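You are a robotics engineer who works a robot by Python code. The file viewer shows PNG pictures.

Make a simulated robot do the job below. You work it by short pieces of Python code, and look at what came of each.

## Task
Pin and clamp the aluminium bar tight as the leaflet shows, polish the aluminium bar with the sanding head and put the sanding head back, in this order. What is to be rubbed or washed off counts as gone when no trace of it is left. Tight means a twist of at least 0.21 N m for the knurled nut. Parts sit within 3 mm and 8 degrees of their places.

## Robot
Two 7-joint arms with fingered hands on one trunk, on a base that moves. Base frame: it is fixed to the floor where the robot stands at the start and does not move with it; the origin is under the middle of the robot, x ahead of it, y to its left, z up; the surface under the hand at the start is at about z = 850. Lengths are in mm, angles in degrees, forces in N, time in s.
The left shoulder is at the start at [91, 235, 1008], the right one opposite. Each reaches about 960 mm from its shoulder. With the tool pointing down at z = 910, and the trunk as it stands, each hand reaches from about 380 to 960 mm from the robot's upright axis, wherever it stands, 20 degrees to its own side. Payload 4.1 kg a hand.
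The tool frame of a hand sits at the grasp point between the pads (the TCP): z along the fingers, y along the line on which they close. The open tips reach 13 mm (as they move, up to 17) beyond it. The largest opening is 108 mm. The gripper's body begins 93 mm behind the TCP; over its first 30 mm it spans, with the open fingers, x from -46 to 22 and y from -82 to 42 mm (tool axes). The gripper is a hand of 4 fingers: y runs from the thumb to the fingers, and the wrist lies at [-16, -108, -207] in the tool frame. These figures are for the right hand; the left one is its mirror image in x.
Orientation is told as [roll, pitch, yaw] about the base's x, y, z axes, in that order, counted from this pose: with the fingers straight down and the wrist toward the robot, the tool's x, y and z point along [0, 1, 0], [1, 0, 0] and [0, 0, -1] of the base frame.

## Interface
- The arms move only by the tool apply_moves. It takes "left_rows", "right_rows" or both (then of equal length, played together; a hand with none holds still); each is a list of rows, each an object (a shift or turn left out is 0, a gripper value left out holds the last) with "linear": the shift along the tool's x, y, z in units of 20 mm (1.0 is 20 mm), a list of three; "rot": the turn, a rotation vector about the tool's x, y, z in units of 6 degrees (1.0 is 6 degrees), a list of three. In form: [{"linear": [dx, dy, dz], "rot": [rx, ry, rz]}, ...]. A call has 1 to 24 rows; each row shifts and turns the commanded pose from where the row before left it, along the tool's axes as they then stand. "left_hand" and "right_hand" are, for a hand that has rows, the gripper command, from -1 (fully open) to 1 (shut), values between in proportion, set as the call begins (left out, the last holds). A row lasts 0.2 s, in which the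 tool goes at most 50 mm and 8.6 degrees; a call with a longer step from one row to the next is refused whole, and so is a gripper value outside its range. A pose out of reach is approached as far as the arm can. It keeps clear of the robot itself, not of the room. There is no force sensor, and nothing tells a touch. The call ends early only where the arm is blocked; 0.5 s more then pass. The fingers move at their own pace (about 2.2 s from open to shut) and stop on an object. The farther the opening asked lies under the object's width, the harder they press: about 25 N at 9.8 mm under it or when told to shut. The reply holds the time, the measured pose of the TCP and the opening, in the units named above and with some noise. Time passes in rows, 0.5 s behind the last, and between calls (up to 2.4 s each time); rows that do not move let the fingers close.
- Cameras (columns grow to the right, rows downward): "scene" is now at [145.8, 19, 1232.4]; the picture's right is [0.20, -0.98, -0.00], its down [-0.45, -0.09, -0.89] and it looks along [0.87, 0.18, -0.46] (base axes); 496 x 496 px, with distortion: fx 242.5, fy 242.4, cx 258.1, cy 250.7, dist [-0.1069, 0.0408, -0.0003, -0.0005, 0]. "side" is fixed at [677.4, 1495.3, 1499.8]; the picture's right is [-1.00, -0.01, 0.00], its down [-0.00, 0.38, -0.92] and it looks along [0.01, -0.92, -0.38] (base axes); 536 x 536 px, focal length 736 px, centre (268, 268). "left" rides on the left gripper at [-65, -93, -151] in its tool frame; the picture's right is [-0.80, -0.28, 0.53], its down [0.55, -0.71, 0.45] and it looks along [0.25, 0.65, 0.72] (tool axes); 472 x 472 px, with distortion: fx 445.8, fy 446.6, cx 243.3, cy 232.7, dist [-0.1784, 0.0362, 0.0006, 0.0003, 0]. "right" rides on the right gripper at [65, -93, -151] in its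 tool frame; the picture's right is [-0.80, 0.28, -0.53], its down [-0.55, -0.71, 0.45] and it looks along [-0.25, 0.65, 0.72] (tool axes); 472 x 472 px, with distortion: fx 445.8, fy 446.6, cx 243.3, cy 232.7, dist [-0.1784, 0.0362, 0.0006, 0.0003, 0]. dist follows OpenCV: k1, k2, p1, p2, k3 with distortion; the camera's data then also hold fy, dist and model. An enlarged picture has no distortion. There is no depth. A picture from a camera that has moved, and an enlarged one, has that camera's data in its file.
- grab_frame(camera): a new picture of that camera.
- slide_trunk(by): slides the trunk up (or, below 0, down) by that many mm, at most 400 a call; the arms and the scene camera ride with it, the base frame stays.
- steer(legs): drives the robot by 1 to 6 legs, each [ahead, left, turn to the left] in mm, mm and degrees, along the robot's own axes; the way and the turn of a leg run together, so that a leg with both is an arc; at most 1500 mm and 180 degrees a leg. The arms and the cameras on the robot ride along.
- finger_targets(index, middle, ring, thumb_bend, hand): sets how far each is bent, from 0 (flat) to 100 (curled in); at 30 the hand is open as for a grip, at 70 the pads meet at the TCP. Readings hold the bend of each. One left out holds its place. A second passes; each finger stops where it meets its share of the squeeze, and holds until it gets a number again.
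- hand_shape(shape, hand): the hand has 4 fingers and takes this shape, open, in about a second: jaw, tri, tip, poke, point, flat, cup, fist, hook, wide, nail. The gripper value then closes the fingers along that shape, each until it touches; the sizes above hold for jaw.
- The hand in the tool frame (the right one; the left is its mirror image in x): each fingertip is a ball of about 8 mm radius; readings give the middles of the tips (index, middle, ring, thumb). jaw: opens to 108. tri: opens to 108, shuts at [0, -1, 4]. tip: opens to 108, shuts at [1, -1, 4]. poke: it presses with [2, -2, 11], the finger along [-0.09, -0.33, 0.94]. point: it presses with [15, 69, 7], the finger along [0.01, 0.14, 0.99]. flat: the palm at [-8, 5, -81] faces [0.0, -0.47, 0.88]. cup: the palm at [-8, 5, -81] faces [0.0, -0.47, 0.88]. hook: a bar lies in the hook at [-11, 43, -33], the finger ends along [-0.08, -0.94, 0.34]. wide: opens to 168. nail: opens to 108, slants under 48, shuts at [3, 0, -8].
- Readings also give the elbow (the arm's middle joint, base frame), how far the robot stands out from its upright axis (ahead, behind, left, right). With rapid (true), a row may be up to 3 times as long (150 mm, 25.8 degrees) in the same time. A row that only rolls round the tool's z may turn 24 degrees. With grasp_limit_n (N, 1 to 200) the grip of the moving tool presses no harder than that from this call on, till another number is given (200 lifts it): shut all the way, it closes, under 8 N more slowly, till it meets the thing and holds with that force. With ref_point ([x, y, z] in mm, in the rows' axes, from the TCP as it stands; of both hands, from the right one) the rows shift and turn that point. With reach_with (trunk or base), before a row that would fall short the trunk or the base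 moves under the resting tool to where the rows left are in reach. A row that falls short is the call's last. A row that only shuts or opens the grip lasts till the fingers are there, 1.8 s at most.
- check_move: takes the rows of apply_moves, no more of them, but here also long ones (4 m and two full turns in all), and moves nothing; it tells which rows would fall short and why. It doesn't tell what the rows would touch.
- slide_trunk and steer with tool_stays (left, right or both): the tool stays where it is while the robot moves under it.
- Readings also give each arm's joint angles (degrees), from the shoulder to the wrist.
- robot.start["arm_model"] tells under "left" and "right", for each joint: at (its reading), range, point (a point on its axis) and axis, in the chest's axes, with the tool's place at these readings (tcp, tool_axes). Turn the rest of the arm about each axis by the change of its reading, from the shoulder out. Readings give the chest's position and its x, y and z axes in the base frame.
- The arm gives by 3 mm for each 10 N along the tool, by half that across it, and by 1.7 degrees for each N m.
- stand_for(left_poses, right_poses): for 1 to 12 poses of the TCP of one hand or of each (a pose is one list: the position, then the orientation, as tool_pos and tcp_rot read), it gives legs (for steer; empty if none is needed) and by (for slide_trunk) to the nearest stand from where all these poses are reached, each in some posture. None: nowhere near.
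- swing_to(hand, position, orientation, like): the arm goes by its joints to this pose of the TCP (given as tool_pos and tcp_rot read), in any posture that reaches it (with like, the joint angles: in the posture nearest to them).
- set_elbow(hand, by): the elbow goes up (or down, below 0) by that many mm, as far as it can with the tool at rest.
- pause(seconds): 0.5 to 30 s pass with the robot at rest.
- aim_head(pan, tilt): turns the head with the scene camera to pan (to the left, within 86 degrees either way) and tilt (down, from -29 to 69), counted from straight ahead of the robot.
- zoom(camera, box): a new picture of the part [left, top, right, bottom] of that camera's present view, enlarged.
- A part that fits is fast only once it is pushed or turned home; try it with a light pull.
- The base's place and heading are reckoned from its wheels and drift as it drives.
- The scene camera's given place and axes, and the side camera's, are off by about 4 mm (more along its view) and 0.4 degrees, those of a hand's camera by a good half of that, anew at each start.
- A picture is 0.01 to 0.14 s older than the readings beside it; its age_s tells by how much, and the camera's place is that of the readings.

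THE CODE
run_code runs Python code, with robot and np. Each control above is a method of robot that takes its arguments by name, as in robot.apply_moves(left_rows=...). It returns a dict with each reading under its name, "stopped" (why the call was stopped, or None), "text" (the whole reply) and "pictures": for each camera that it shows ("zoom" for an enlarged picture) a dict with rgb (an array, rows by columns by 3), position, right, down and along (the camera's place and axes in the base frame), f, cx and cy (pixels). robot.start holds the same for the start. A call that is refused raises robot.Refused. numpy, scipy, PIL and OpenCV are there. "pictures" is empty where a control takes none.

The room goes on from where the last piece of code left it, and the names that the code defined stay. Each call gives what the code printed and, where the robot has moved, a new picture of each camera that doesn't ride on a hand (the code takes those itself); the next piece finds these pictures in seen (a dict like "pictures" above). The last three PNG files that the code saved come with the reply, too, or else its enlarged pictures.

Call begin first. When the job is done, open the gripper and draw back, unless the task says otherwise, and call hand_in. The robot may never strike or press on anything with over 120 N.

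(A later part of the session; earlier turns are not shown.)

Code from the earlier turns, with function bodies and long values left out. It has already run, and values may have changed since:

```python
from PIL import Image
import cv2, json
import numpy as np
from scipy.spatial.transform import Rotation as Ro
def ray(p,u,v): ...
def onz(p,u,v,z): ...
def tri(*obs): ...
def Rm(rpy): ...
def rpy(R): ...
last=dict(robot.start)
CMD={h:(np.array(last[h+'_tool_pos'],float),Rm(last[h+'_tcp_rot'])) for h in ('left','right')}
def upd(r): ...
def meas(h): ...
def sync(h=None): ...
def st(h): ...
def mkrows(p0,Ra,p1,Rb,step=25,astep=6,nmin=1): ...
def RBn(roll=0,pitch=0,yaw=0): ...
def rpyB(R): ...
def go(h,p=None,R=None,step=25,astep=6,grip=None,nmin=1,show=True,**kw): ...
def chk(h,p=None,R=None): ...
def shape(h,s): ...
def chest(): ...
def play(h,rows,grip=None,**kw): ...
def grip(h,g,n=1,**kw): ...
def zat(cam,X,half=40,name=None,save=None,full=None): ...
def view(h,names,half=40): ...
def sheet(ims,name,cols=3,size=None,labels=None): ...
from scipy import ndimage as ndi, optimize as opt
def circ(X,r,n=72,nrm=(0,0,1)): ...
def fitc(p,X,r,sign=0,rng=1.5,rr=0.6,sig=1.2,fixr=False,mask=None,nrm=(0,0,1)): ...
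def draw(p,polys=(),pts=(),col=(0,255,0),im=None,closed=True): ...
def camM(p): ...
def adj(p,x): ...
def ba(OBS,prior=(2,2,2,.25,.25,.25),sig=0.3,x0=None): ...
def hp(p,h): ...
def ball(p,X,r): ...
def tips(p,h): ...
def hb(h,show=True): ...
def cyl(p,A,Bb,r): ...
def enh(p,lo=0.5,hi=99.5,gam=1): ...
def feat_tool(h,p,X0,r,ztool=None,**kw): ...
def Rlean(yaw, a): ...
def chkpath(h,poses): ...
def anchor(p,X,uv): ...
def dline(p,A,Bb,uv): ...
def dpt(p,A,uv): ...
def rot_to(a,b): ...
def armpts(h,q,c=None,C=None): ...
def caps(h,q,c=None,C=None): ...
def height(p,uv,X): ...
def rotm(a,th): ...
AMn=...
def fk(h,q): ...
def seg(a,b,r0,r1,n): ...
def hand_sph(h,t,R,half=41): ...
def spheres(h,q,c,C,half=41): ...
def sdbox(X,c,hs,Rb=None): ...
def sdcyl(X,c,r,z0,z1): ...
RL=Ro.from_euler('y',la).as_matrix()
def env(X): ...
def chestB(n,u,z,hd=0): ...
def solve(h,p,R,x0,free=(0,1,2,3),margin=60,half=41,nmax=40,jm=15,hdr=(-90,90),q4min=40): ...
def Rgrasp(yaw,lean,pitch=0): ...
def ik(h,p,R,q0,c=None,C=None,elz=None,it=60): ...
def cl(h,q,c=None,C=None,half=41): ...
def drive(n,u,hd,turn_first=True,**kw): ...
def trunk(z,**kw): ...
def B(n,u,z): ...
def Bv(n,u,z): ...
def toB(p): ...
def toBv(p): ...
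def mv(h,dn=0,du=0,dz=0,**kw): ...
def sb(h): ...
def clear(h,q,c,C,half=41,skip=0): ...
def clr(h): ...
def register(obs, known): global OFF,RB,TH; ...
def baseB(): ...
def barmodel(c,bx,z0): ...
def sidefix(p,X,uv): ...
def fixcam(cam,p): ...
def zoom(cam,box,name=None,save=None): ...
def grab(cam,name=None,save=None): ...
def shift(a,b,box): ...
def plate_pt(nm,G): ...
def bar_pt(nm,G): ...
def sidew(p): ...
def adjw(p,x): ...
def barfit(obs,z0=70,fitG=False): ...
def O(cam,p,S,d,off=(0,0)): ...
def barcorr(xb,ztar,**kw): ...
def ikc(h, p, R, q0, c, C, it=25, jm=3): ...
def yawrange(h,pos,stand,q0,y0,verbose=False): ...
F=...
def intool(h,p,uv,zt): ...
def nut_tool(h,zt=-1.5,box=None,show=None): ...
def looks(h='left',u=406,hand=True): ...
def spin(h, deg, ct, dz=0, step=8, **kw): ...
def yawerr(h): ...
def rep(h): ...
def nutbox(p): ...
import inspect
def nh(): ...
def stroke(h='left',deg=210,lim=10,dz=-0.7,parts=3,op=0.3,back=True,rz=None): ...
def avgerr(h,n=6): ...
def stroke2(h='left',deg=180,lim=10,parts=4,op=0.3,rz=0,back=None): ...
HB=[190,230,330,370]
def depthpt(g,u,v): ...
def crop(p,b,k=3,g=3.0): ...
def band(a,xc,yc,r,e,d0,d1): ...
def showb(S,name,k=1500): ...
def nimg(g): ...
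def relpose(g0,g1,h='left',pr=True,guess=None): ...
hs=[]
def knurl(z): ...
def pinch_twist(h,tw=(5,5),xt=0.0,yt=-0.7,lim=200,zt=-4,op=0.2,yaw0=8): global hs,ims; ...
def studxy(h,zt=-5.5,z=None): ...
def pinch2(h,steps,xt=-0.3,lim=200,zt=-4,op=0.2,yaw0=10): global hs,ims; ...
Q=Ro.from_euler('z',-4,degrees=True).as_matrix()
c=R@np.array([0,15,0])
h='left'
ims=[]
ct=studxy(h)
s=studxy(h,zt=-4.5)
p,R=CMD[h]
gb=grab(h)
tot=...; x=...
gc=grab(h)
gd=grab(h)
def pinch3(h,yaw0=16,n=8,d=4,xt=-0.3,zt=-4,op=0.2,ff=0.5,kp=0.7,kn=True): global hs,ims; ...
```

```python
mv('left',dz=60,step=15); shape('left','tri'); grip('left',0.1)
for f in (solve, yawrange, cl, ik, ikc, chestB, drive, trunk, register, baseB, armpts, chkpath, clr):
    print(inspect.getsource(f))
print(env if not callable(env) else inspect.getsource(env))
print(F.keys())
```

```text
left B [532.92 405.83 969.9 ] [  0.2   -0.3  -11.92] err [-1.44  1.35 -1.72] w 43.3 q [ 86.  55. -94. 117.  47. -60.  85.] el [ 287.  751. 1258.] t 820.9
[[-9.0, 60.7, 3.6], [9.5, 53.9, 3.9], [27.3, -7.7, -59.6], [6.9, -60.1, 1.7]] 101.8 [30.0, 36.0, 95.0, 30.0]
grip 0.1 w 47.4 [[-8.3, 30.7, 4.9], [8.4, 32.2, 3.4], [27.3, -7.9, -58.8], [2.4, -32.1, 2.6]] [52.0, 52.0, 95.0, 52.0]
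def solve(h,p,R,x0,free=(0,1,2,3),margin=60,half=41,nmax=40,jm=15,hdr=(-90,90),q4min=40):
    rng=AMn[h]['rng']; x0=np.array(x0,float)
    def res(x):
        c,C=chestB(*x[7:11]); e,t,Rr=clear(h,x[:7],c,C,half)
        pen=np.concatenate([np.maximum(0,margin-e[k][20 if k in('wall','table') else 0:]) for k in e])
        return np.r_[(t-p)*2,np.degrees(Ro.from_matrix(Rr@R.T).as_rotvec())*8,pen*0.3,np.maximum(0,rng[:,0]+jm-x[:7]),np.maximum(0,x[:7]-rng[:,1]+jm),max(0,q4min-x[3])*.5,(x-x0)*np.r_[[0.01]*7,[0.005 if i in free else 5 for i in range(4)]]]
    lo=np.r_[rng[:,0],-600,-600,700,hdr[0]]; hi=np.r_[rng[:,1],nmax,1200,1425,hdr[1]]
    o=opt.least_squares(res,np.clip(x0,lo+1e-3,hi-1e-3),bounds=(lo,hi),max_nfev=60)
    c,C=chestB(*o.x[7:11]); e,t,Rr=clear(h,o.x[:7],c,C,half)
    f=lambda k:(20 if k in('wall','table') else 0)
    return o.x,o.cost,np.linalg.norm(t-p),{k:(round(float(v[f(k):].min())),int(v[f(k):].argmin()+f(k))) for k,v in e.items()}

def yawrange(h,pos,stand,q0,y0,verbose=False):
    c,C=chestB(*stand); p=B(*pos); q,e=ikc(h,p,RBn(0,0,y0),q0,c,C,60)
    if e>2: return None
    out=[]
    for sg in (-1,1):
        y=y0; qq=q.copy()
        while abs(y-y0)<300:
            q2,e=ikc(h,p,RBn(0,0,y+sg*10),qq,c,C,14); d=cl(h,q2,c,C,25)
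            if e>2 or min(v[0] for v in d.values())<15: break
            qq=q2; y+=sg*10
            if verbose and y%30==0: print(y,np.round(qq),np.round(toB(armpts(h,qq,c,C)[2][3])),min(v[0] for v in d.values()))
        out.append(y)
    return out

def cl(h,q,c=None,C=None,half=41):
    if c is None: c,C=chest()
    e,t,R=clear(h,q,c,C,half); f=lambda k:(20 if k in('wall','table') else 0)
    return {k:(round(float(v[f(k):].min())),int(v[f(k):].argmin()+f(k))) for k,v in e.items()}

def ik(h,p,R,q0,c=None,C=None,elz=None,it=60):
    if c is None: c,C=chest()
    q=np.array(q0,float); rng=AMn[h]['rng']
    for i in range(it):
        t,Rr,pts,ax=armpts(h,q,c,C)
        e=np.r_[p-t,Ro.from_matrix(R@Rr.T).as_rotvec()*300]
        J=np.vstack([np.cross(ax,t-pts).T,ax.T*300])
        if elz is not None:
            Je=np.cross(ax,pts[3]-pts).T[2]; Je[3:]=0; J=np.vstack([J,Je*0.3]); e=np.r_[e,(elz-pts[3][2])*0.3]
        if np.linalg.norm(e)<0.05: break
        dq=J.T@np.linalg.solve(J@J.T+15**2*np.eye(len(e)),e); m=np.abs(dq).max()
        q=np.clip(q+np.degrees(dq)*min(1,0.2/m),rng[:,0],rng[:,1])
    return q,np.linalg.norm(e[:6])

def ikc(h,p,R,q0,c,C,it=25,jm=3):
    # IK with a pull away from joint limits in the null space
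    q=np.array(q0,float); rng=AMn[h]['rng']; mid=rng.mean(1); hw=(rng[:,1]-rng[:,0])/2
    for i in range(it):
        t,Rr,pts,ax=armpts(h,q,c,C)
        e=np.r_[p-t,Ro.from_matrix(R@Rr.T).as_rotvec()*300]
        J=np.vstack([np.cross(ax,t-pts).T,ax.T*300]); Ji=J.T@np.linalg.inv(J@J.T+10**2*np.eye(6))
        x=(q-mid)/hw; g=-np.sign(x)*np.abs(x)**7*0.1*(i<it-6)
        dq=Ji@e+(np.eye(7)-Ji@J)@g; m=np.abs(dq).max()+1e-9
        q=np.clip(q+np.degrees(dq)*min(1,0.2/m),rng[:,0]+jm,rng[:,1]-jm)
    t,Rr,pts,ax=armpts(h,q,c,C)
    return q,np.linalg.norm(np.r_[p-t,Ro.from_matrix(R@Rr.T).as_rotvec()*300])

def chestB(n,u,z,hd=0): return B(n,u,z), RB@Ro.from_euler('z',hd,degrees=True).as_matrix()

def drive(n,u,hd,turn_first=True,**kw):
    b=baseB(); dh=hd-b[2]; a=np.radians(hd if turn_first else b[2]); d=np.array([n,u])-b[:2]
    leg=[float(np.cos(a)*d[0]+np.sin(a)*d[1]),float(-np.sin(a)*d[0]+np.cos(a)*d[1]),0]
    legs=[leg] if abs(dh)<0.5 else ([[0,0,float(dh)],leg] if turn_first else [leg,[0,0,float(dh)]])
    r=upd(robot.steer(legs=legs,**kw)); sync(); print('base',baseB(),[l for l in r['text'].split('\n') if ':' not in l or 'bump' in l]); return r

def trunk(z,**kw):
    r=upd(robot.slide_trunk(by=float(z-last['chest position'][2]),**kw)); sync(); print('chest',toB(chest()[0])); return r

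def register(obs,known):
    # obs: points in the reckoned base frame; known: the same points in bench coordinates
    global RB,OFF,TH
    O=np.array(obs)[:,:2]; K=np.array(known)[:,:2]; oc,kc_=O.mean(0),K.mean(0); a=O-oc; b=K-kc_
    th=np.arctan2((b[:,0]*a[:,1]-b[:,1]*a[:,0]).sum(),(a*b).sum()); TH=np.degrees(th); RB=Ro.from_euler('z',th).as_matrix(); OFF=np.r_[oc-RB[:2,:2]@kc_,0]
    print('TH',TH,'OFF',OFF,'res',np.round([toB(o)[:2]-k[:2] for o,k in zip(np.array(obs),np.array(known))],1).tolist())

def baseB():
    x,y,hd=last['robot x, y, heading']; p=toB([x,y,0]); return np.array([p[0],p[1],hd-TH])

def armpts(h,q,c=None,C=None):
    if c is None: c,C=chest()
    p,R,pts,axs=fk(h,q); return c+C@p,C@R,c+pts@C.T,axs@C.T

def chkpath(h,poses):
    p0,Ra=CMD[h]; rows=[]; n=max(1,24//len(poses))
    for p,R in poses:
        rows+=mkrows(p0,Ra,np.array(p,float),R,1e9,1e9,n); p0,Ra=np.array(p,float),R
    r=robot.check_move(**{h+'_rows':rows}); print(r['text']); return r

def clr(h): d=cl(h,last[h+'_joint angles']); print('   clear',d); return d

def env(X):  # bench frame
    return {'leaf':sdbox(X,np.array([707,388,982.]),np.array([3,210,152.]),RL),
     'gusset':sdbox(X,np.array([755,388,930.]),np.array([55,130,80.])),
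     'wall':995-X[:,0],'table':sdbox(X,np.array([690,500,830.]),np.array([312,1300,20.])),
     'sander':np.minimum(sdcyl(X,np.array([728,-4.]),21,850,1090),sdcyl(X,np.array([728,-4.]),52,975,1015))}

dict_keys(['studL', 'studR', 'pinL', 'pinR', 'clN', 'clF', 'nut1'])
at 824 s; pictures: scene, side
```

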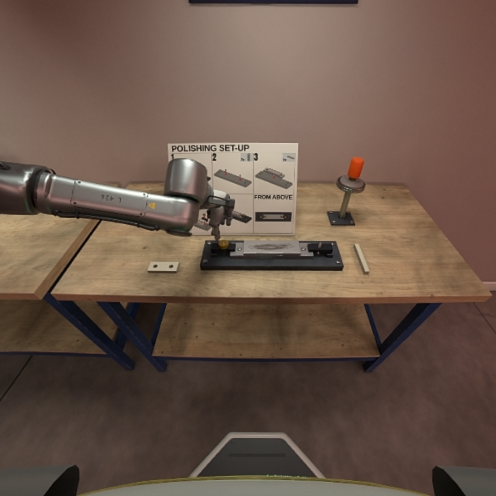

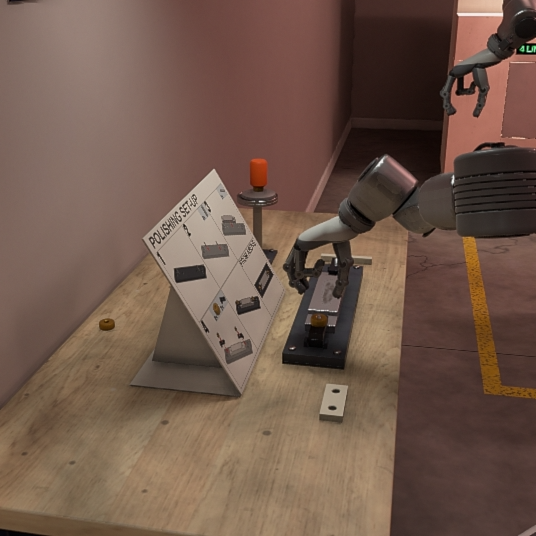

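```python
print(AMn['left']['rng'].T)
q0=np.array(last['left_joint angles']); 
t,R,pts,ax=armpts('left',q0); print('a7 in tool',R.T@ax[6],'pt',R.T@(pts[6]-t))
res=[]
for yaw in (-50,-70,-90):
  for lean in (0,):
    for st in ((0,500,1300,0),(20,600,1300,-20),(30,700,1250,-40),(0,400,1380,0),(30,800,1200,-60)):
        p=B(936,413,863); R=RBn(0,0,yaw)
        x,c,e,d=solve('left',p,R,np.r_[q0,st],nmax=45)
        res.append((c,yaw,x)); print(yaw,st,'cost %.0f e %.1f'%(c,e),np.round(x).astype(int),d)
```

```text
[[ -66.  -23. -147.    2. -164. -115. -172.]
 [ 170.  147.  147.  144.  164.  115.  172.]]
a7 in tool [ 0.  -0.6 -0.8] pt [  16.25  -75.12 -163.04]
-50 (0, 500, 1300, 0) cost 413 e 4.1 [   1   76  -44   48  154  -21  -61   45  415 1425  -70] {'leaf': (28, 25), 'gusset': (-1, 17), 'wall': (58, 21), 'table': (160, 21), 'sander': (382, 2)}
-50 (20, 600, 1300, -20) cost 413 e 4.1 [  -1   76  -42   48  154  -21  -61   45  417 1425  -71] {'leaf': (28, 25), 'gusset': (-1, 17), 'wall': (58, 21), 'table': (160, 21), 'sander': (382, 2)}
-50 (30, 700, 1250, -40) cost 414 e 4.2 [   2   76  -46   48  154  -21  -61   45  416 1425  -69] {'leaf': (28, 25), 'gusset': (-1, 17), 'wall': (58, 21), 'table': (160, 21), 'sander': (382, 2)}
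-50 (0, 400, 1380, 0) cost 413 e 4.2 [  -2   76  -42   48  154  -21  -61   45  417 1425  -71] {'leaf': (28, 25), 'gusset': (-1, 17), 'wall': (58, 21), 'table': (160, 21), 'sander': (382, 2)}
-50 (30, 800, 1200, -60) cost 1700 e 7.3 [ 41  84 -29  72  76 -65  19  45 777 998 -71] {'leaf': (-6, 27), 'gusset': (2, 17), 'wall': (52, 21), 'table': (64, 34), 'sander': (388, 2)}
-70 (0, 500, 1300, 0) cost 316 e 2.1 [  21   82  -60   53  153  -28  -65   45  555 1355  -70] {'leaf': (33, 26), 'gusset': (7, 17), 'wall': (31, 20), 'table': (159, 21), 'sander': (369, 1)}
-70 (20, 600, 1300, -20) cost 478 e 2.4 [  50   86  -91   52  -19   32  120   45  734 1182  -71] {'leaf': (24, 27), 'gusset': (4, 17), 'wall': (22, 22), 'table': (138, 22), 'sander': (371, 1)}
-70 (30, 700, 1250, -40) cost 316 e 2.1 [  21   82  -60   53  153  -28  -64   45  556 1355  -71] {'leaf': (33, 26), 'gusset': (7, 17), 'wall': (31, 20), 'table': (159, 21), 'sander': (369, 1)}
-70 (0, 400, 1380, 0) cost 316 e 2.1 [  21   82  -60   53  153  -28  -65   45  554 1355  -70] {'leaf': (33, 26), 'gusset': (7, 17), 'wall': (31, 20), 'table': (159, 21), 'sander': (369, 1)}
-70 (30, 800, 1200, -60) cost 317 e 2.1 [  21   82  -60   53  153  -28  -64   45  557 1355  -71] {'leaf': (33, 26), 'gusset': (7, 17), 'wall': (31, 20), 'table': (159, 21), 'sander': (369, 1)}
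-90 (0, 500, 1300, 0) cost 613 e 4.5 [  34   84  -67   50  152  -44  -76   45  607 1282  -70] {'leaf': (32, 27), 'gusset': (28, 17), 'wall': (1, 20), 'table': (159, 21), 'sander': (358, 1)}
-90 (20, 600, 1300, -20) cost 692 e 3.3 [  43   88 -133   55   52   53   49   45  535 1291  -74] {'leaf': (11, 27), 'gusset': (32, 17), 'wall': (-3, 20), 'table': (146, 22), 'sander': (359, 1)}
-90 (30, 700, 1250, -40) cost 613 e 4.5 [  34   84  -67   50  152  -44  -76   45  608 1282  -71] {'leaf': (32, 27), 'gusset': (28, 17), 'wall': (1, 20), 'table': (159, 21), 'sander': (358, 1)}
-90 (0, 400, 1380, 0) cost 613 e 4.5 [  34   84  -67   50  152  -44  -76   45  607 1283  -70] {'leaf': (32, 27), 'gusset': (28, 17), 'wall': (1, 20), 'table': (159, 21), 'sander': (358, 1)}
-90 (30, 800, 1200, -60) cost 613 e 4.5 [  34   84  -67   50  152  -44  -76   45  608 1282  -71] {'leaf': (32, 27), 'gusset': (28, 17), 'wall': (1, 20), 'table': (159, 21), 'sander': (358, 1)}
at 824 s; pictures: none, as the robot has not moved
```

```python
z=zoom('side',[80,230,260,410]); 
zs=sidew(z)
L=[np.array([B(630,598,852),B(781,598,1114),B(781,180,1114)]),np.array([B(630,598,851),B(821,598,851),B(821,180,851)]),circ(B(936,413,864),15)]
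Image.fromarray(cv2.resize(np.asarray(draw(zs,L)),None,fx=1.8,fy=1.8)).save('a.png')
```

```text
at 824 s; pictures: a.png
```

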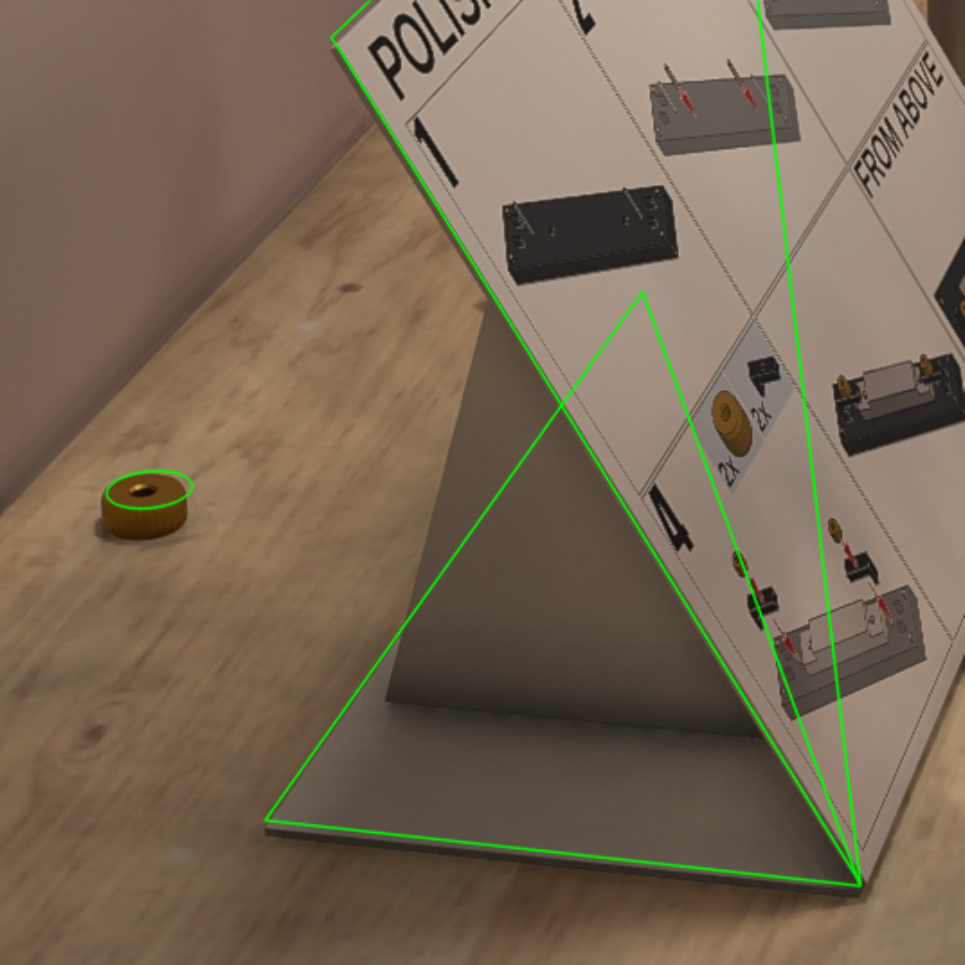

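```python
c0=toB(onz(zs,385/1.8,700/1.8,853)); print(c0)
o,w=ray(zs,487/1.8,300/1.8); o=toB(o); w=toBv(w); c1=o+w*(c0[1]-o[1])/w[1]; print(c1)
n2=toB(onz(zs,143/1.8,491/1.8,864)); print('nut2',n2)
gdir=np.array([c1[0]-c0[0],c1[2]-c0[2]]); gdir/=np.linalg.norm(gdir); gn=np.array([gdir[1],-gdir[0]]); print(gn)
gu=c0[1]
def env(X):
    d1=(X[:,0]-c0[0])*gn[0]+(X[:,2]-c0[2])*gn[1]; d2=np.abs(X[:,1]-389)-(gu-389)
    ln=np.array([-262,151.])/np.hypot(262,151); d3=(X[:,0]-630)*ln[0]+(X[:,2]-852)*ln[1]
    D=np.stack([d1,d2,d3],1); g=np.where(D.max(1)>0,np.sqrt(np.maximum(np.maximum(d1,d3),0)**2+np.maximum(d2,0)**2),D.max(1))
    return {'leaf':sdbox(X,np.array([707,388,982.]),np.array([3,210,152.]),RL),'gusset':g,
     'wall':995-X[:,0],'table':sdbox(X,np.array([690,500,830.]),np.array([312,1300,20.])),
     'sander':np.minimum(sdcyl(X,np.array([728,-4.]),21,850,1090),sdcyl(X,np.array([728,-4.]),52,975,1015))}
res=[]
for yaw in (-40,-55,-70,-80):
  for nmax in (45,90):
    for st in ((20,550,1350,-60),):
        p=B(938,413,863); R=RBn(0,0,yaw)
        x,c,e,d=solve('left',p,R,np.r_[[21,82,-60,53,153,-28,-65],st],nmax=nmax,half=35)
        res.append((c,yaw,x)); print(yaw,nmax,'cost %.0f e %.1f'%(c,e),np.round(x).astype(int),d)
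```

```text
[808.22 522.65 853.  ]
[ 765.36  522.65 1000.55]
nut2 [937.25 415.1  864.  ]
[0.96 0.28]
-40 45 cost 371 e 3.3 [  -9   78  -39   50  158  -15  -56   45  373 1425  -72] {'leaf': (22, 25), 'gusset': (27, 27), 'wall': (69, 22), 'table': (159, 21), 'sander': (364, 17)}
-40 90 cost 267 e 2.7 [ -33   75  -16   61  156  -12  -59   90  320 1425  -75] {'leaf': (28, 25), 'gusset': (28, 28), 'wall': (66, 22), 'table': (158, 21), 'sander': (364, 17)}
-55 45 cost 246 e 2.3 [  14   82  -60   55  157  -17  -57   45  502 1390  -71] {'leaf': (29, 25), 'gusset': (27, 28), 'wall': (52, 21), 'table': (158, 21), 'sander': (380, 2)}
-55 90 cost 127 e 1.5 [  -8   80  -39   64  152  -12  -60   90  448 1425  -72] {'leaf': (38, 25), 'gusset': (39, 17), 'wall': (53, 21), 'table': (157, 21), 'sander': (380, 2)}
-70 45 cost 211 e 2.1 [  28   84  -69   56  153  -26  -61   45  585 1331  -70] {'leaf': (31, 26), 'gusset': (44, 28), 'wall': (31, 20), 'table': (158, 21), 'sander': (372, 1)}
-70 90 cost 101 e 1.1 [  19   82  -63   65  150  -17  -60   90  572 1383  -70] {'leaf': (47, 26), 'gusset': (51, 17), 'wall': (31, 20), 'table': (157, 21), 'sander': (372, 1)}
-80 45 cost 340 e 3.2 [  36   85  -72   55  152  -34  -66   45  621 1289  -71] {'leaf': (32, 27), 'gusset': (50, 30), 'wall': (15, 20), 'table': (158, 21), 'sander': (367, 1)}
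-80 90 cost 217 e 2.3 [  39   86  -79   67  150  -23  -59   90  652 1311  -71] {'leaf': (46, 26), 'gusset': (62, 17), 'wall': (14, 20), 'table': (157, 21), 'sander': (367, 1)}
at 824 s; pictures: none, as the robot has not moved
```

```python
trunk(1385); sb('left'); sb('right')
ims=[]
for pan,tilt in ((-86,45),(86,45),(-86,69),(86,69)):
    upd(robot.aim_head(pan=pan,tilt=tilt)); ims.append(grab('scene'))
upd(robot.aim_head(pan=0,tilt=69)); ims.append(grab('scene'))
LOOK=list(ims)
upd(robot.aim_head(pan=0,tilt=45))
print(last['stands out'],baseB())
sheet(ims,'a.png',cols=3)
```

```text
chest [-121.    304.67 1382.5 ]
left B [ 533.74  404.66 1154.  ] [  0.2   -0.3  -11.92] err [0. 0. 0.] w 47.1 q [ 86.  55. -94. 117.  47. -60.  85.] el [ 285.  744. 1441.] t 826.7
right B [ 275.17 -204.73 1364.2 ] [  0.2   -0.1  -24.52] err [0. 0. 0.] w 42.5 q [ 130.  128. -103.  119.  -96.   85. -141.] el [-118. -297. 1456.] t 826.7
[732.0, 289.0, 518.0, 675.0] [-122.06  308.34   -0.22]
at 841 s; pictures: scene, side, a.png
```

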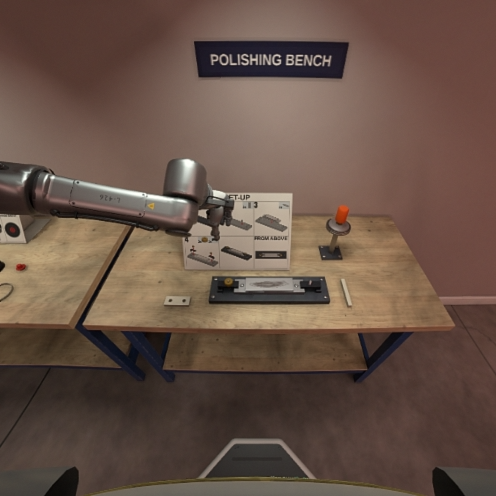

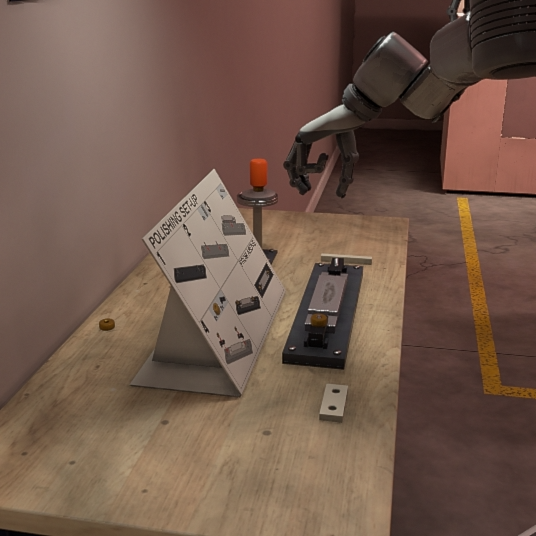

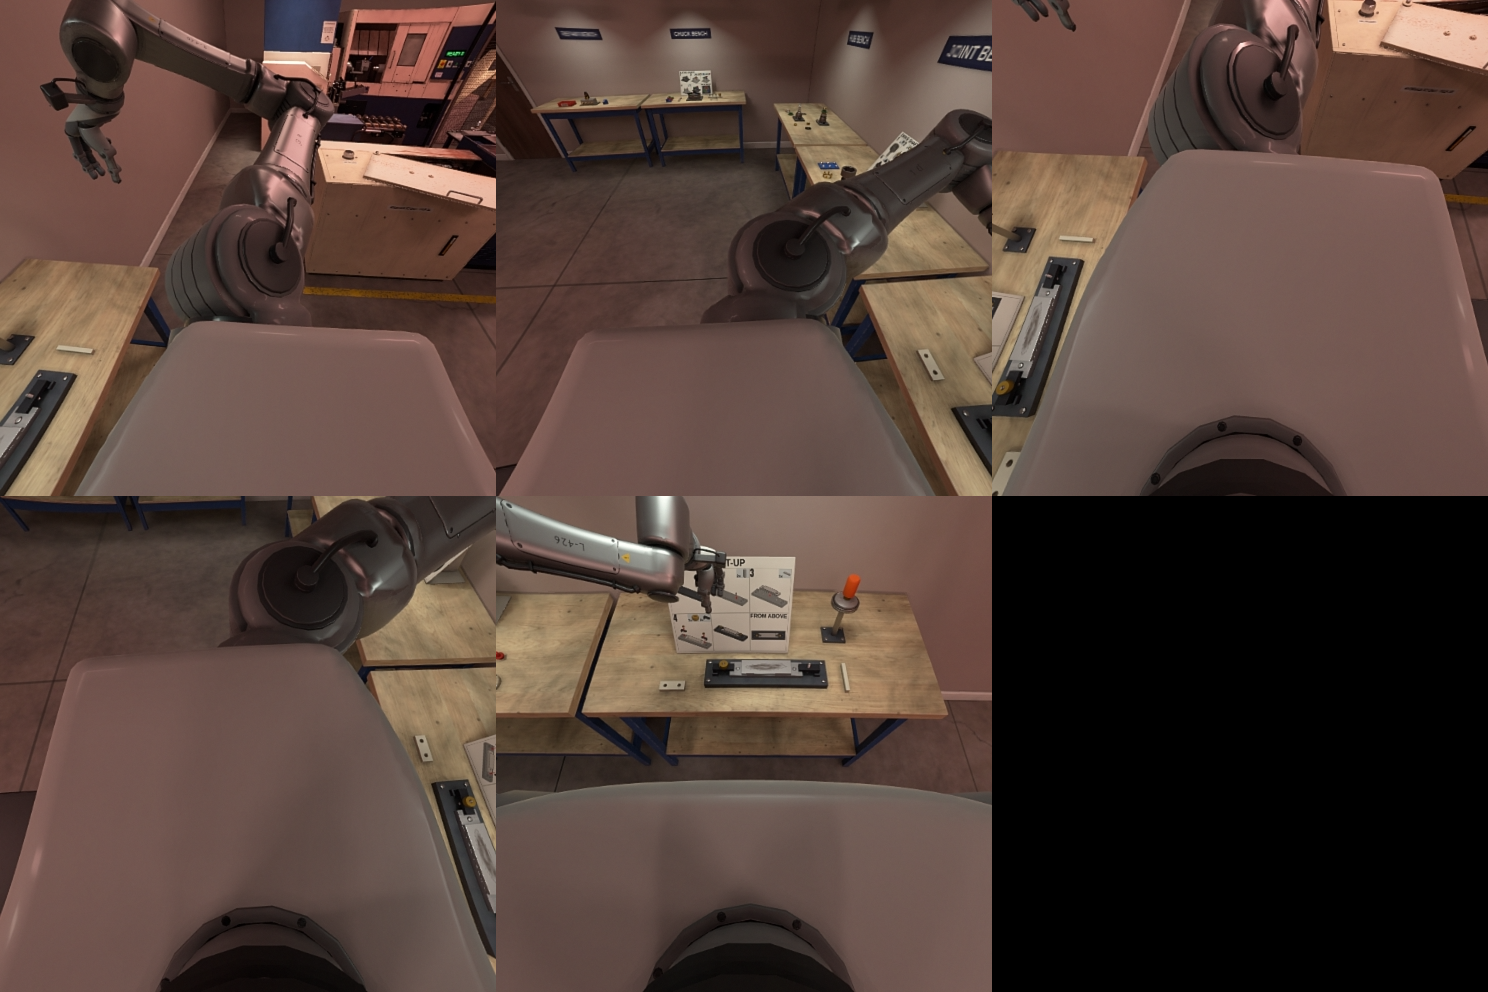

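```python
r=upd(robot.steer(legs=[[0,0,-35]])); sync(); print(baseB(), r.get('stopped'))
upd(robot.aim_head(pan=-86,tilt=25)); a=grab('scene')
sheet([a],'a.png')
```

```text
[-129.55  303.64  -34.02] None
at 845 s; pictures: scene, side, a.png
```

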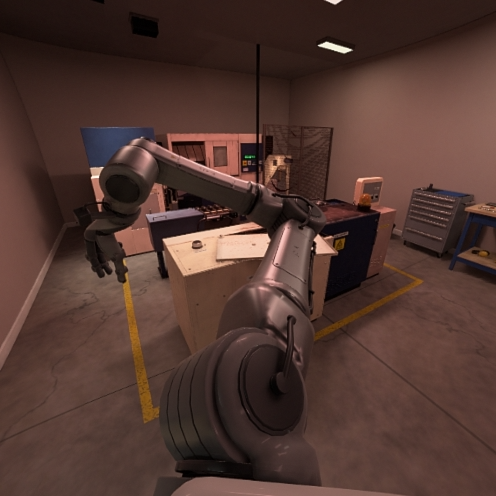

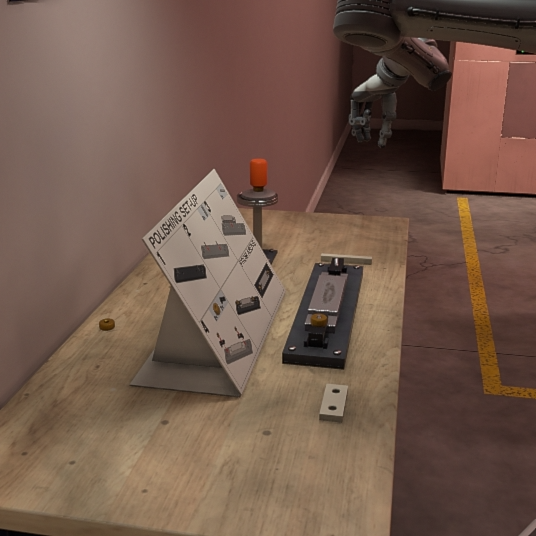

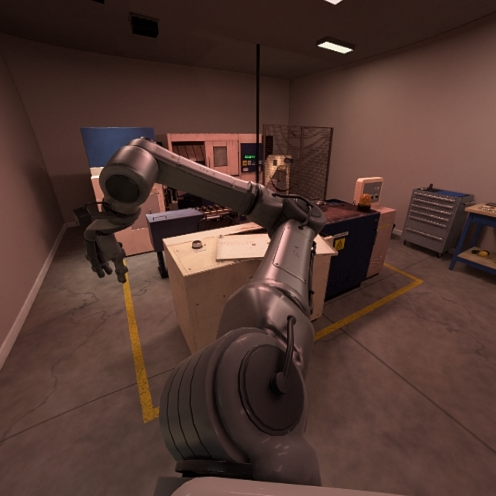

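```python
drive(20,545,-68); upd(robot.aim_head(pan=45,tilt=50)); sb('left'); print(last['stands out'])
g=grab('scene'); gl=grab('left')
K=[B(533,405.9,917.8),B(533,116.7,917.8),B(630,598,852),B(781,598,1114),B(781,180,1114),B(727,-4,1088)]
sheet([draw(g,pts=K),draw(gl,pts=K)],'a.png',cols=2,size=700)
```

```text
base [ 15.07 545.   -67.32] []
left B [ 365.64  -21.66 1153.4 ] [  0.2   -0.3  -78.72] err [-0.73 -0.44 -0.4 ] w 47.1 q [ 86.  55. -94. 118.  47. -60.  85.] el [ 585.  343. 1441.] t 851.9
[732.0, 289.0, 518.0, 675.0]
Traceback (most recent call last):
  File "code147", line 4, in <module>
    sheet([draw(g,pts=K),draw(gl,pts=K)],'a.png',cols=2,size=700)
                         ~~~~^^^^^^^^^^
  File "code15", line 33, in draw
    u,v=proj(p,X); cv2.drawMarker(im,(int(round(u)),int(round(v))),col,cv2.MARKER_CROSS,9,1)
                   ~~~~~~~~~~~~~~^^^^^^^^^^^^^^^^^^^^^^^^^^^^^^^^^^^^^^^^^^^^^^^^^^^^^^^^^^^
cv2.error: OpenCV(4.12.0) :-1: error: (-5:Bad argument) in function 'drawMarker'
> Overload resolution failed:
>  - Can't parse 'position'. Sequence item with index 0 has a wrong type
>  - Can't parse 'position'. Sequence item with index 0 has a wrong type
at 852 s; pictures: scene, side
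```

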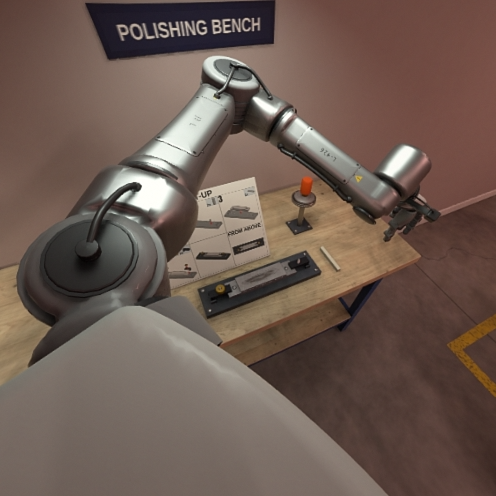

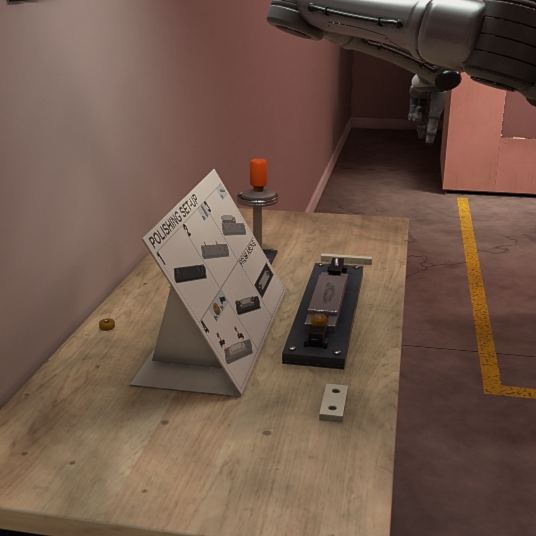

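```python
g=grab('scene'); K=[B(533,405.9,917.8),B(533,116.7,917.8),B(727,-4,1088),B(781,180,1114)]
Z=[zat('scene',X,20,full=g) for X in K]
sheet([draw(z,pts=[X]) for z,X in zip(Z,K)],'a.png',cols=2)
```

```text
at 852 s; pictures: a.png
```

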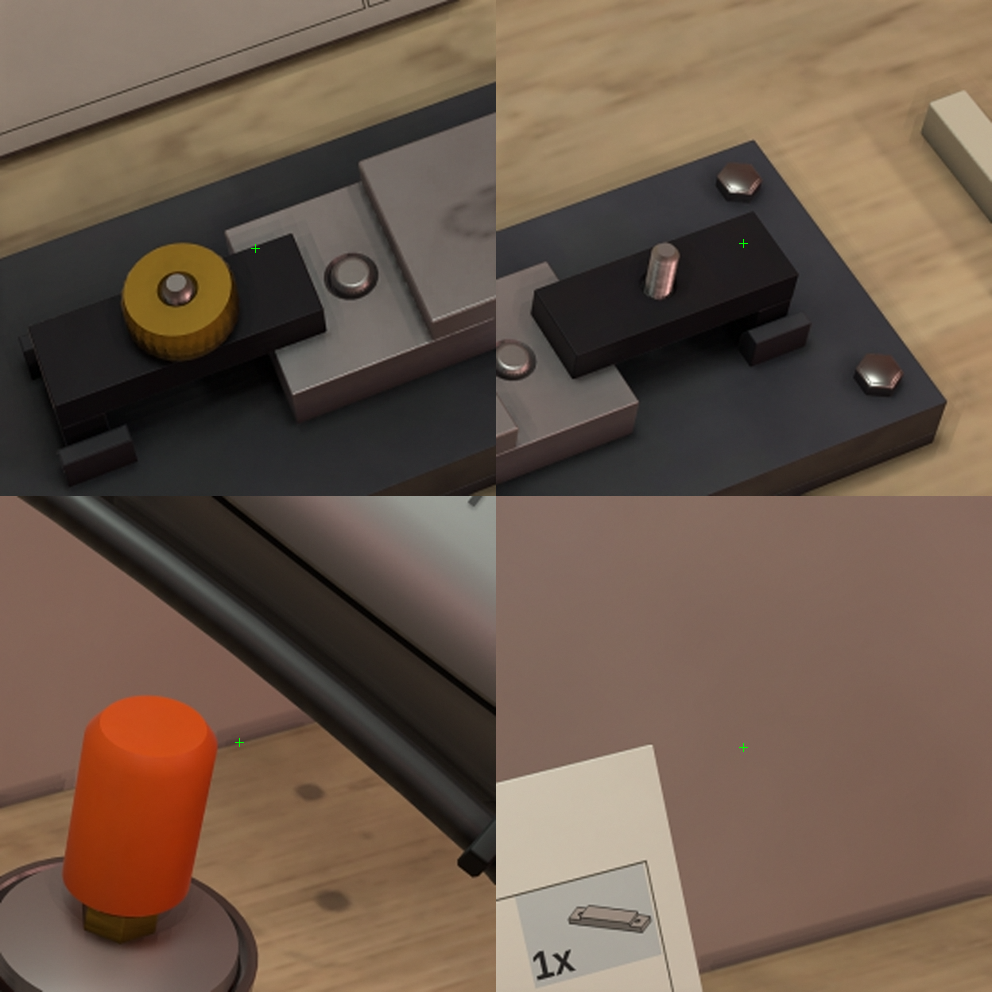

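```python
uv=[(175,283),(665-496,250),(153,726-496),(652-496,745-496)]
KB=[(533,405.9,917.8),(533,116.7,917.8),(727,-4,1088),(781,180,1114)]
obs=[onz(z,*p_,k[2]) for z,p_,k in zip(Z,uv,KB)]
print([toB(o) for o in obs])
register(obs,KB); print(baseB())
q=np.array(last['left_joint angles']); 
for dn in (0,30,50):
  for cz in (1340,1385):
    b=baseB(); 
    for yaw in (-60,-68):
        x,c,e,d=solve('left',B(937,415,863),RBn(0,0,yaw),np.r_[[21,82,-60,53,153,-28,-65],b[0]+dn,b[1],cz,b[2]],free=(1,),nmax=100,half=35)
        print(dn,cz,yaw,'cost %.0f e %.1f'%(c,e),np.round(x).astype(int),d)
```

```text
[array([530.55, 428.4 , 917.8 ]), array([539.12, 138.79, 917.8 ]), array([ 744.21,   15.81, 1088.  ]), array([ 791.73,  203.72, 1114.  ])]
TH -8.596124855691835 OFF [14.98 -5.2   0.  ] res [[-3.9, 3.7], [-3.3, 3.2], [4.3, -4.7], [3.0, -2.2]]
[ 16.95 540.31 -68.9 ]
0 1340 -60 cost 353 e 2.7 [  18   84  -61   51  156  -27  -61   17  491 1340  -69] {'leaf': (23, 26), 'gusset': (21, 28), 'wall': (47, 21), 'table': (159, 21), 'sander': (378, 2)}
0 1340 -68 cost 377 e 3.2 [  29   79  -67   44  155  -33  -65   17  554 1340  -69] {'leaf': (23, 26), 'gusset': (19, 28), 'wall': (35, 20), 'table': (159, 21), 'sander': (375, 1)}
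0 1385 -60 cost 349 e 2.9 [  16   76  -55   40  155  -31  -67   17  478 1385  -69] {'leaf': (22, 26), 'gusset': (22, 28), 'wall': (48, 21), 'table': (159, 21), 'sander': (378, 2)}
0 1385 -68 cost 422 e 4.4 [  22   73  -56   34  153  -38  -72   17  518 1385  -69] {'leaf': (22, 26), 'gusset': (17, 28), 'wall': (38, 20), 'table': (160, 21), 'sander': (373, 2)}
30 1340 -60 cost 209 e 2.0 [  24   87  -70   63  156  -18  -55   47  529 1340  -69] {'leaf': (30, 25), 'gusset': (36, 28), 'wall': (46, 21), 'table': (158, 21), 'sander': (379, 2)}
30 1340 -68 cost 188 e 1.9 [  29   83  -70   58  153  -24  -60   47  569 1340  -69] {'leaf': (32, 26), 'gusset': (44, 28), 'wall': (34, 20), 'table': (158, 21), 'sander': (375, 1)}
30 1385 -60 cost 203 e 2.0 [  21   80  -65   54  155  -20  -59   47  528 1385  -69] {'leaf': (32, 25), 'gusset': (33, 28), 'wall': (47, 21), 'table': (158, 21), 'sander': (379, 2)}
30 1385 -68 cost 201 e 2.3 [  26   76  -65   49  153  -26  -64   47  568 1385  -69] {'leaf': (32, 26), 'gusset': (38, 28), 'wall': (35, 20), 'table': (158, 21), 'sander': (375, 1)}
50 1340 -60 cost 153 e 1.6 [  16   90  -63   70  154  -14  -54   67  507 1340  -69] {'leaf': (34, 25), 'gusset': (42, 17), 'wall': (46, 21), 'table': (157, 21), 'sander': (379, 2)}
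50 1340 -68 cost 126 e 1.1 [  27   86  -71   65  153  -19  -58   67  565 1340  -69] {'leaf': (38, 26), 'gusset': (49, 17), 'wall': (34, 20), 'table': (157, 21), 'sander': (375, 2)}
50 1385 -60 cost 141 e 1.6 [  15   83  -61   62  153  -15  -57   67  512 1385  -69] {'leaf': (35, 25), 'gusset': (42, 17), 'wall': (47, 21), 'table': (157, 21), 'sander': (379, 2)}
50 1385 -68 cost 128 e 1.3 [  27   79  -69   56  152  -21  -61   67  580 1385  -69] {'leaf': (39, 26), 'gusset': (49, 17), 'wall': (34, 20), 'table': (157, 21), 'sander': (375, 2)}
at 852 s; pictures: none, as the robot has not moved
```

```python
drive(67,565,baseB()[2]); trunk(1365); sb('left')
go('left',CMD['left'][0]+[0,0,90])
W=[(B(700,250,1240),RBn(0,0,-72)),(B(900,430,1220),RBn(0,0,-66)),(B(925,425,1050),RBn(0,0,-66)),(B(937,415,863),RBn(0,0,-66))]
chkpath('left',W)
def simpath(h,W,half=35,q=None,step=30,pr=True):
    c,C=chest(); q=np.array(last[h+'_joint angles'] if q is None else q,float); p0,Ra=CMD[h]; worst=1e9
    for p,R in W:
        n=int(max(2,np.linalg.norm(p-p0)/step,np.degrees(Ro.from_matrix(R@Ra.T).magnitude())/6)); rv=Ro.from_matrix(R@Ra.T).as_rotvec(); m=(1e9,)
        for i in range(1,n+1):
            q,e=ikc(h,p0+(p-p0)*i/n,Ro.from_rotvec(rv*i/n).as_matrix()@Ra,q,c,C,12); d=cl(h,q,c,C,half)
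            k=min(d,key=lambda k:d[k][0])
            if d[k][0]<m[0]: m=(d[k][0],k,d[k][1],i)
        if pr: print(toB(p),'e %.1f'%e,np.round(q).astype(int),'el',np.round(toB(armpts(h,q,c,C)[2][3])),m)
        p0,Ra=p,R; worst=min(worst,m[0])
    return worst
simpath('left',W)
```

```text
base [ 68.11 567.15 -68.5 ] []
chest [  64.38  562.44 1365.8 ]
left B [ 400.2  -10.6 1133.4] [  0.4  -0.3 -80.4] err [0. 0. 0.] w 47.1 q [ 86.  55. -94. 118.  47. -60.  86.] el [ 628.  344. 1424.] t 854.4
left B [ 402.7    -9.72 1224.6 ] [  0.3  -0.3 -80.3] err [2.5  0.88 1.2 ] w 48.2 q [ 95.  59. -90. 119.  60. -63.  80.] el [ 625.  359. 1479.] t 856.4
every row is in reach
left fingertips at the last pose, as now bent (base frame): [[1004.0, 231.0, 856.0], [1021.0, 236.0, 857.0], [1028.0, 279.0, 921.0], [998.0, 297.0, 858.0]]
[ 700.  250. 1240.] e 0.0 [ 82 112 -88 129  77 -45  42] el [ 657.  697. 1496.] (96, 'gusset', 6, 13)
[ 900.  430. 1220.] e 0.0 [ 79 122 -95 100 115 -40 -11] el [ 623.  760. 1502.] (62, 'gusset', 3, 2)
[ 925.  425. 1050.] e 0.0 [  66  107 -106   88  140  -19  -36] el [ 672.  678. 1469.] (49, 'wall', 20, 5)
[937. 415. 863.] e 0.0 [ 19  82 -59  65 137 -18 -47] el [ 688.  645. 1301.] (17, 'leaf', 17, 3)
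at 856 s; pictures: scene, side
```

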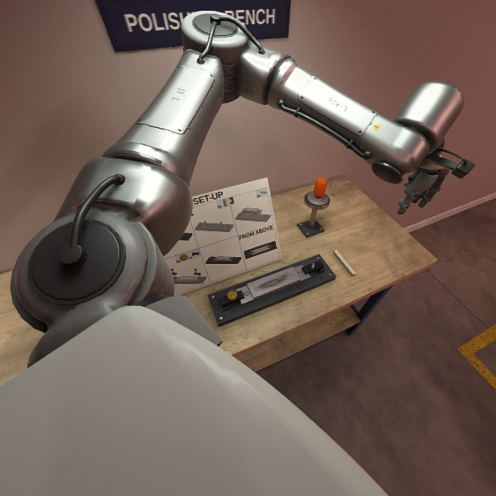

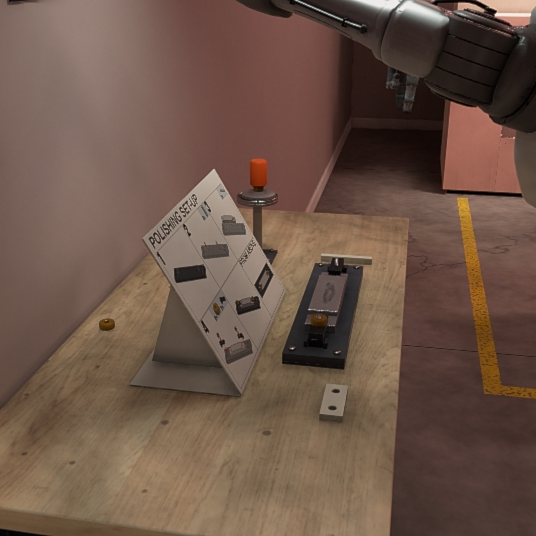

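```python
Rn=RBn(0,0,-66)
W=[(B(700,300,1240),RBn(0,0,-72)),(B(890,560,1230),Rn),(B(915,580,1060),Rn),(B(925,570,915),Rn),(B(937,415,900),Rn),(B(937,415,863),Rn)]
chkpath('left',W); w=simpath('left',W)
if w>25:
    for p,R in W[:2]:
        r=go('left',p,R,step=30); clr('left')
        if r.get('bad'): break
upd(robot.aim_head(pan=60,tilt=35))
Image.fromarray(np.asarray(grab('left')['rgb'])).save('a.png')
```

```text
every row is in reach
left fingertips at the last pose, as now bent (base frame): [[1004.0, 231.0, 856.0], [1021.0, 236.0, 857.0], [1028.0, 279.0, 921.0], [998.0, 297.0, 858.0]]
[ 700.  300. 1240.] e 0.0 [ 81 120 -88 134  80 -43  37] el [ 633.  744. 1502.] (91, 'gusset', 6, 14)
[ 890.  560. 1230.] e 0.0 [  86  136 -101   99  122  -48  -28] el [ 567.  833. 1491.] (63, 'gusset', 9, 4)
[ 915.  580. 1060.] e 0.0 [ 104  126 -139   86  139  -31  -51] el [ 618.  789. 1452.] (59, 'wall', 20, 5)
[925. 570. 915.] e 329.7 [ 125  124 -144   78  161  -25  -78] el [ 637.  764. 1434.] (30, 'wall', 21, 4)
[937. 415. 900.] e 0.0 [ 29  88 -73  68 151 -17 -53] el [ 694.  636. 1346.] (33, 'wall', 20, 4)
[937. 415. 863.] e 0.0 [ 20  82 -60  64 139 -18 -48] el [ 689.  642. 1302.] (27, 'leaf', 26, 2)
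left B [ 703.    301.16 1238.6 ] [ -0.6   0.1 -72.1] err [ 3.    1.16 -1.4 ] w 48.2 q [ 87. 120. -94. 134.  80. -44.  36.] el [ 636.  747. 1495.] t 860.4
   clear {'leaf': (120, 6), 'gusset': (88, 6), 'wall': (260, 20), 'table': (474, 40), 'sander': (280, 0)}
left B [ 893.72  561.59 1227.1 ] [ -0.3  -0.1 -66.1] err [ 3.72  1.59 -2.9 ] w 48.2 q [  94.  137. -104.   99.  118.  -52.  -25.] el [ 570.  844. 1467.] t 863.3
   clear {'leaf': (138, 9), 'gusset': (148, 17), 'wall': (82, 20), 'table': (477, 40), 'sander': (537, 0)}
at 864 s; pictures: scene, side, a.png
```

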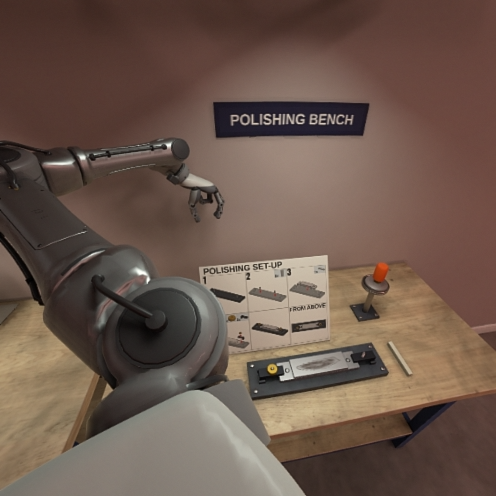

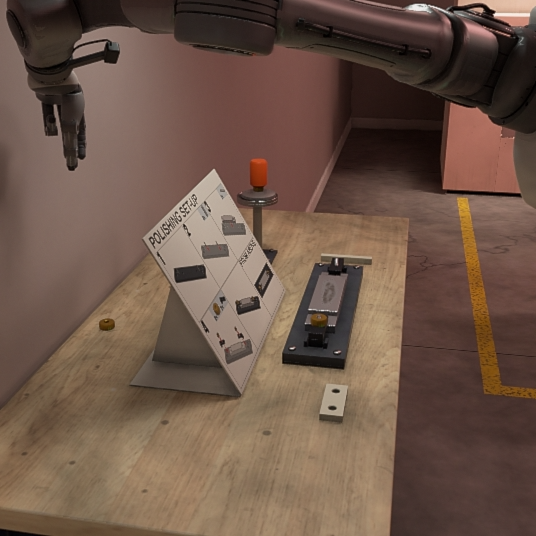

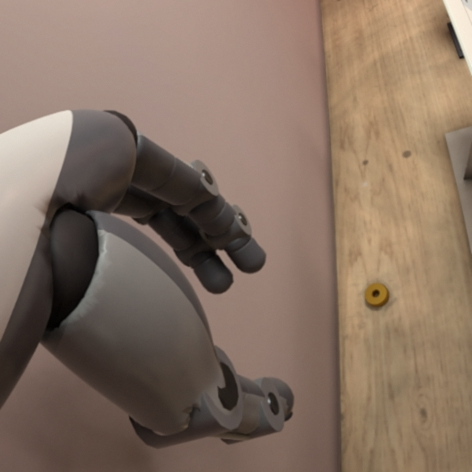

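```python
g=grab('left'); z=zoom('left',[346,264,406,324])
X=onz(g,376,293,864); c,r,s=fitc(z,X,14.1,rng=5,fixr=True); print('nut',toB(X),toB(c),r,s)
print('bench back edge',[toB(onz(g,*p_,850)) for p_ in ((322,60),(333,230),(340,400))])
F['nut2']=c
sheet([draw(z,[circ(c,14.1),circ(c,5.4)])],'a.png')
for p in (B(903,570,1150),B(912,575,1080)):
    r=go('left',p,Rn,step=25); clr('left')
```

```text
nut [938.46 404.36 864.  ] [939.29 404.62 864.  ] 14.1 0.6538436019986064
bench back edge [array([1001.62,  -89.83,  850.  ]), array([998.18, 290.94, 850.  ]), array([995.05, 530.01, 850.  ])]
left B [ 906.15  571.67 1147.  ] [ -0.4   0.1 -66.1] err [ 3.15  1.67 -3.  ] w 48.2 q [ 100.  135. -120.   96.  120.  -42.  -33.] el [ 584.  831. 1455.] t 866.2
   clear {'leaf': (103, 9), 'gusset': (144, 17), 'wall': (70, 20), 'table': (441, 21), 'sander': (524, 0)}
left B [ 912.8   573.88 1076.1 ] [ -0.4   0.1 -66.1] err [ 0.8  -1.12 -3.9 ] w 48.2 q [ 108.  131. -137.   90.  126.  -35.  -42.] el [ 606.  811. 1439.] t 867.4
   clear {'leaf': (106, 11), 'gusset': (139, 17), 'wall': (62, 20), 'table': (371, 21), 'sander': (515, 1)}
at 867 s; pictures: scene, side, a.png
```

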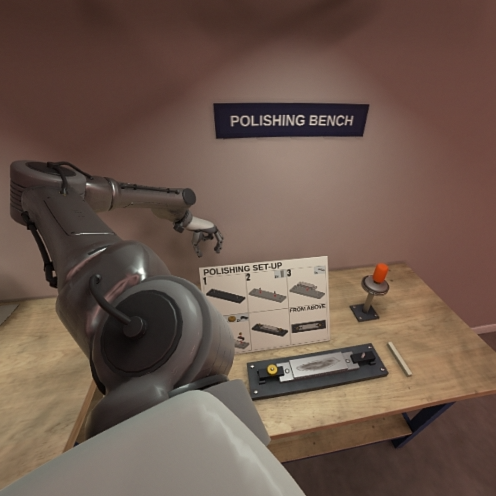

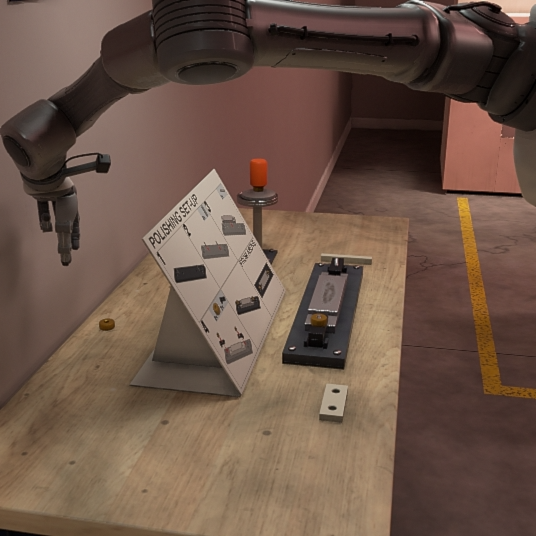

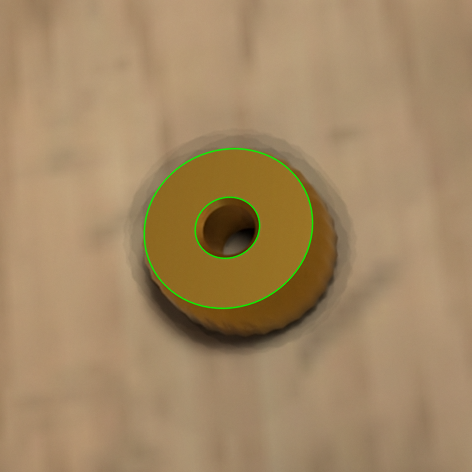

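```python
def gog(h,p,R,step=30,mn=22,half=33):
    p0,Ra=CMD[h]; n=int(np.ceil(max(np.linalg.norm(p-p0)/step,np.degrees(Ro.from_matrix(R@Ra.T).magnitude())/12,1))); rv=Ro.from_matrix(R@Ra.T).as_rotvec()
    for i in range(1,n+1):
        r=go(h,p0+(p-p0)*i/n,Ro.from_rotvec(rv*i/n).as_matrix()@Ra,step=15,show=False); d=cl(h,last[h+'_joint angles'],half=half); k=min(d,key=lambda k:d[k][0])
        print(np.round(toB(meas(h)[0])),np.round(last[h+'_joint angles']).astype(int),'el',np.round(toB(np.array(last[h+'_elbow']))),{k:v for k,v in d.items() if v[0]<70})
        if r.get('bad') or d[k][0]<mn: print('STOP'); return False
    return True
chkpath('left',[(B(922,560,930),Rn),(B(935,420,900),Rn)])
gog('left',B(922,560,930),Rn)
```

```text
left hand would fall short: row 5, 6, 7, 8, 9, 10, 11, 12, 14, 16, 18, 20 (row 5: joint 3, 5 at its end (1 is at the shoulder); short by 15.0 mm and 0.0 degrees; another posture of the arm reaches the last pose; with reach_with the robot looks for a place from which the rows are in reach)
left fingertips at the last pose, as now bent (base frame): [[1002.0, 236.0, 893.0], [1020.0, 241.0, 893.0], [1027.0, 285.0, 957.0], [997.0, 302.0, 894.0]]
[ 915.  574. 1051.] [ 113  130 -145   88  128  -32  -45] el [ 612.  800. 1434.] {'wall': (60, 20)}
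[ 917.  568. 1028.] [ 100  117 -148   80  165  -27  -71] el [ 646.  748. 1469.] {'leaf': (68, 17), 'wall': (59, 20)}
!! ['left hand out of reach, approached as far as the arm can: row 1 (row 1: joint 3, 5 at its end (1 is at the shoulder); short by 14.0 mm and 0.0 degrees)']
[ 916.  569. 1028.] [ 100  117 -148   80  165  -27  -71] el [ 645.  745. 1468.] {'leaf': (68, 17), 'wall': (60, 20)}
STOP
at 870 s; pictures: scene, side
```

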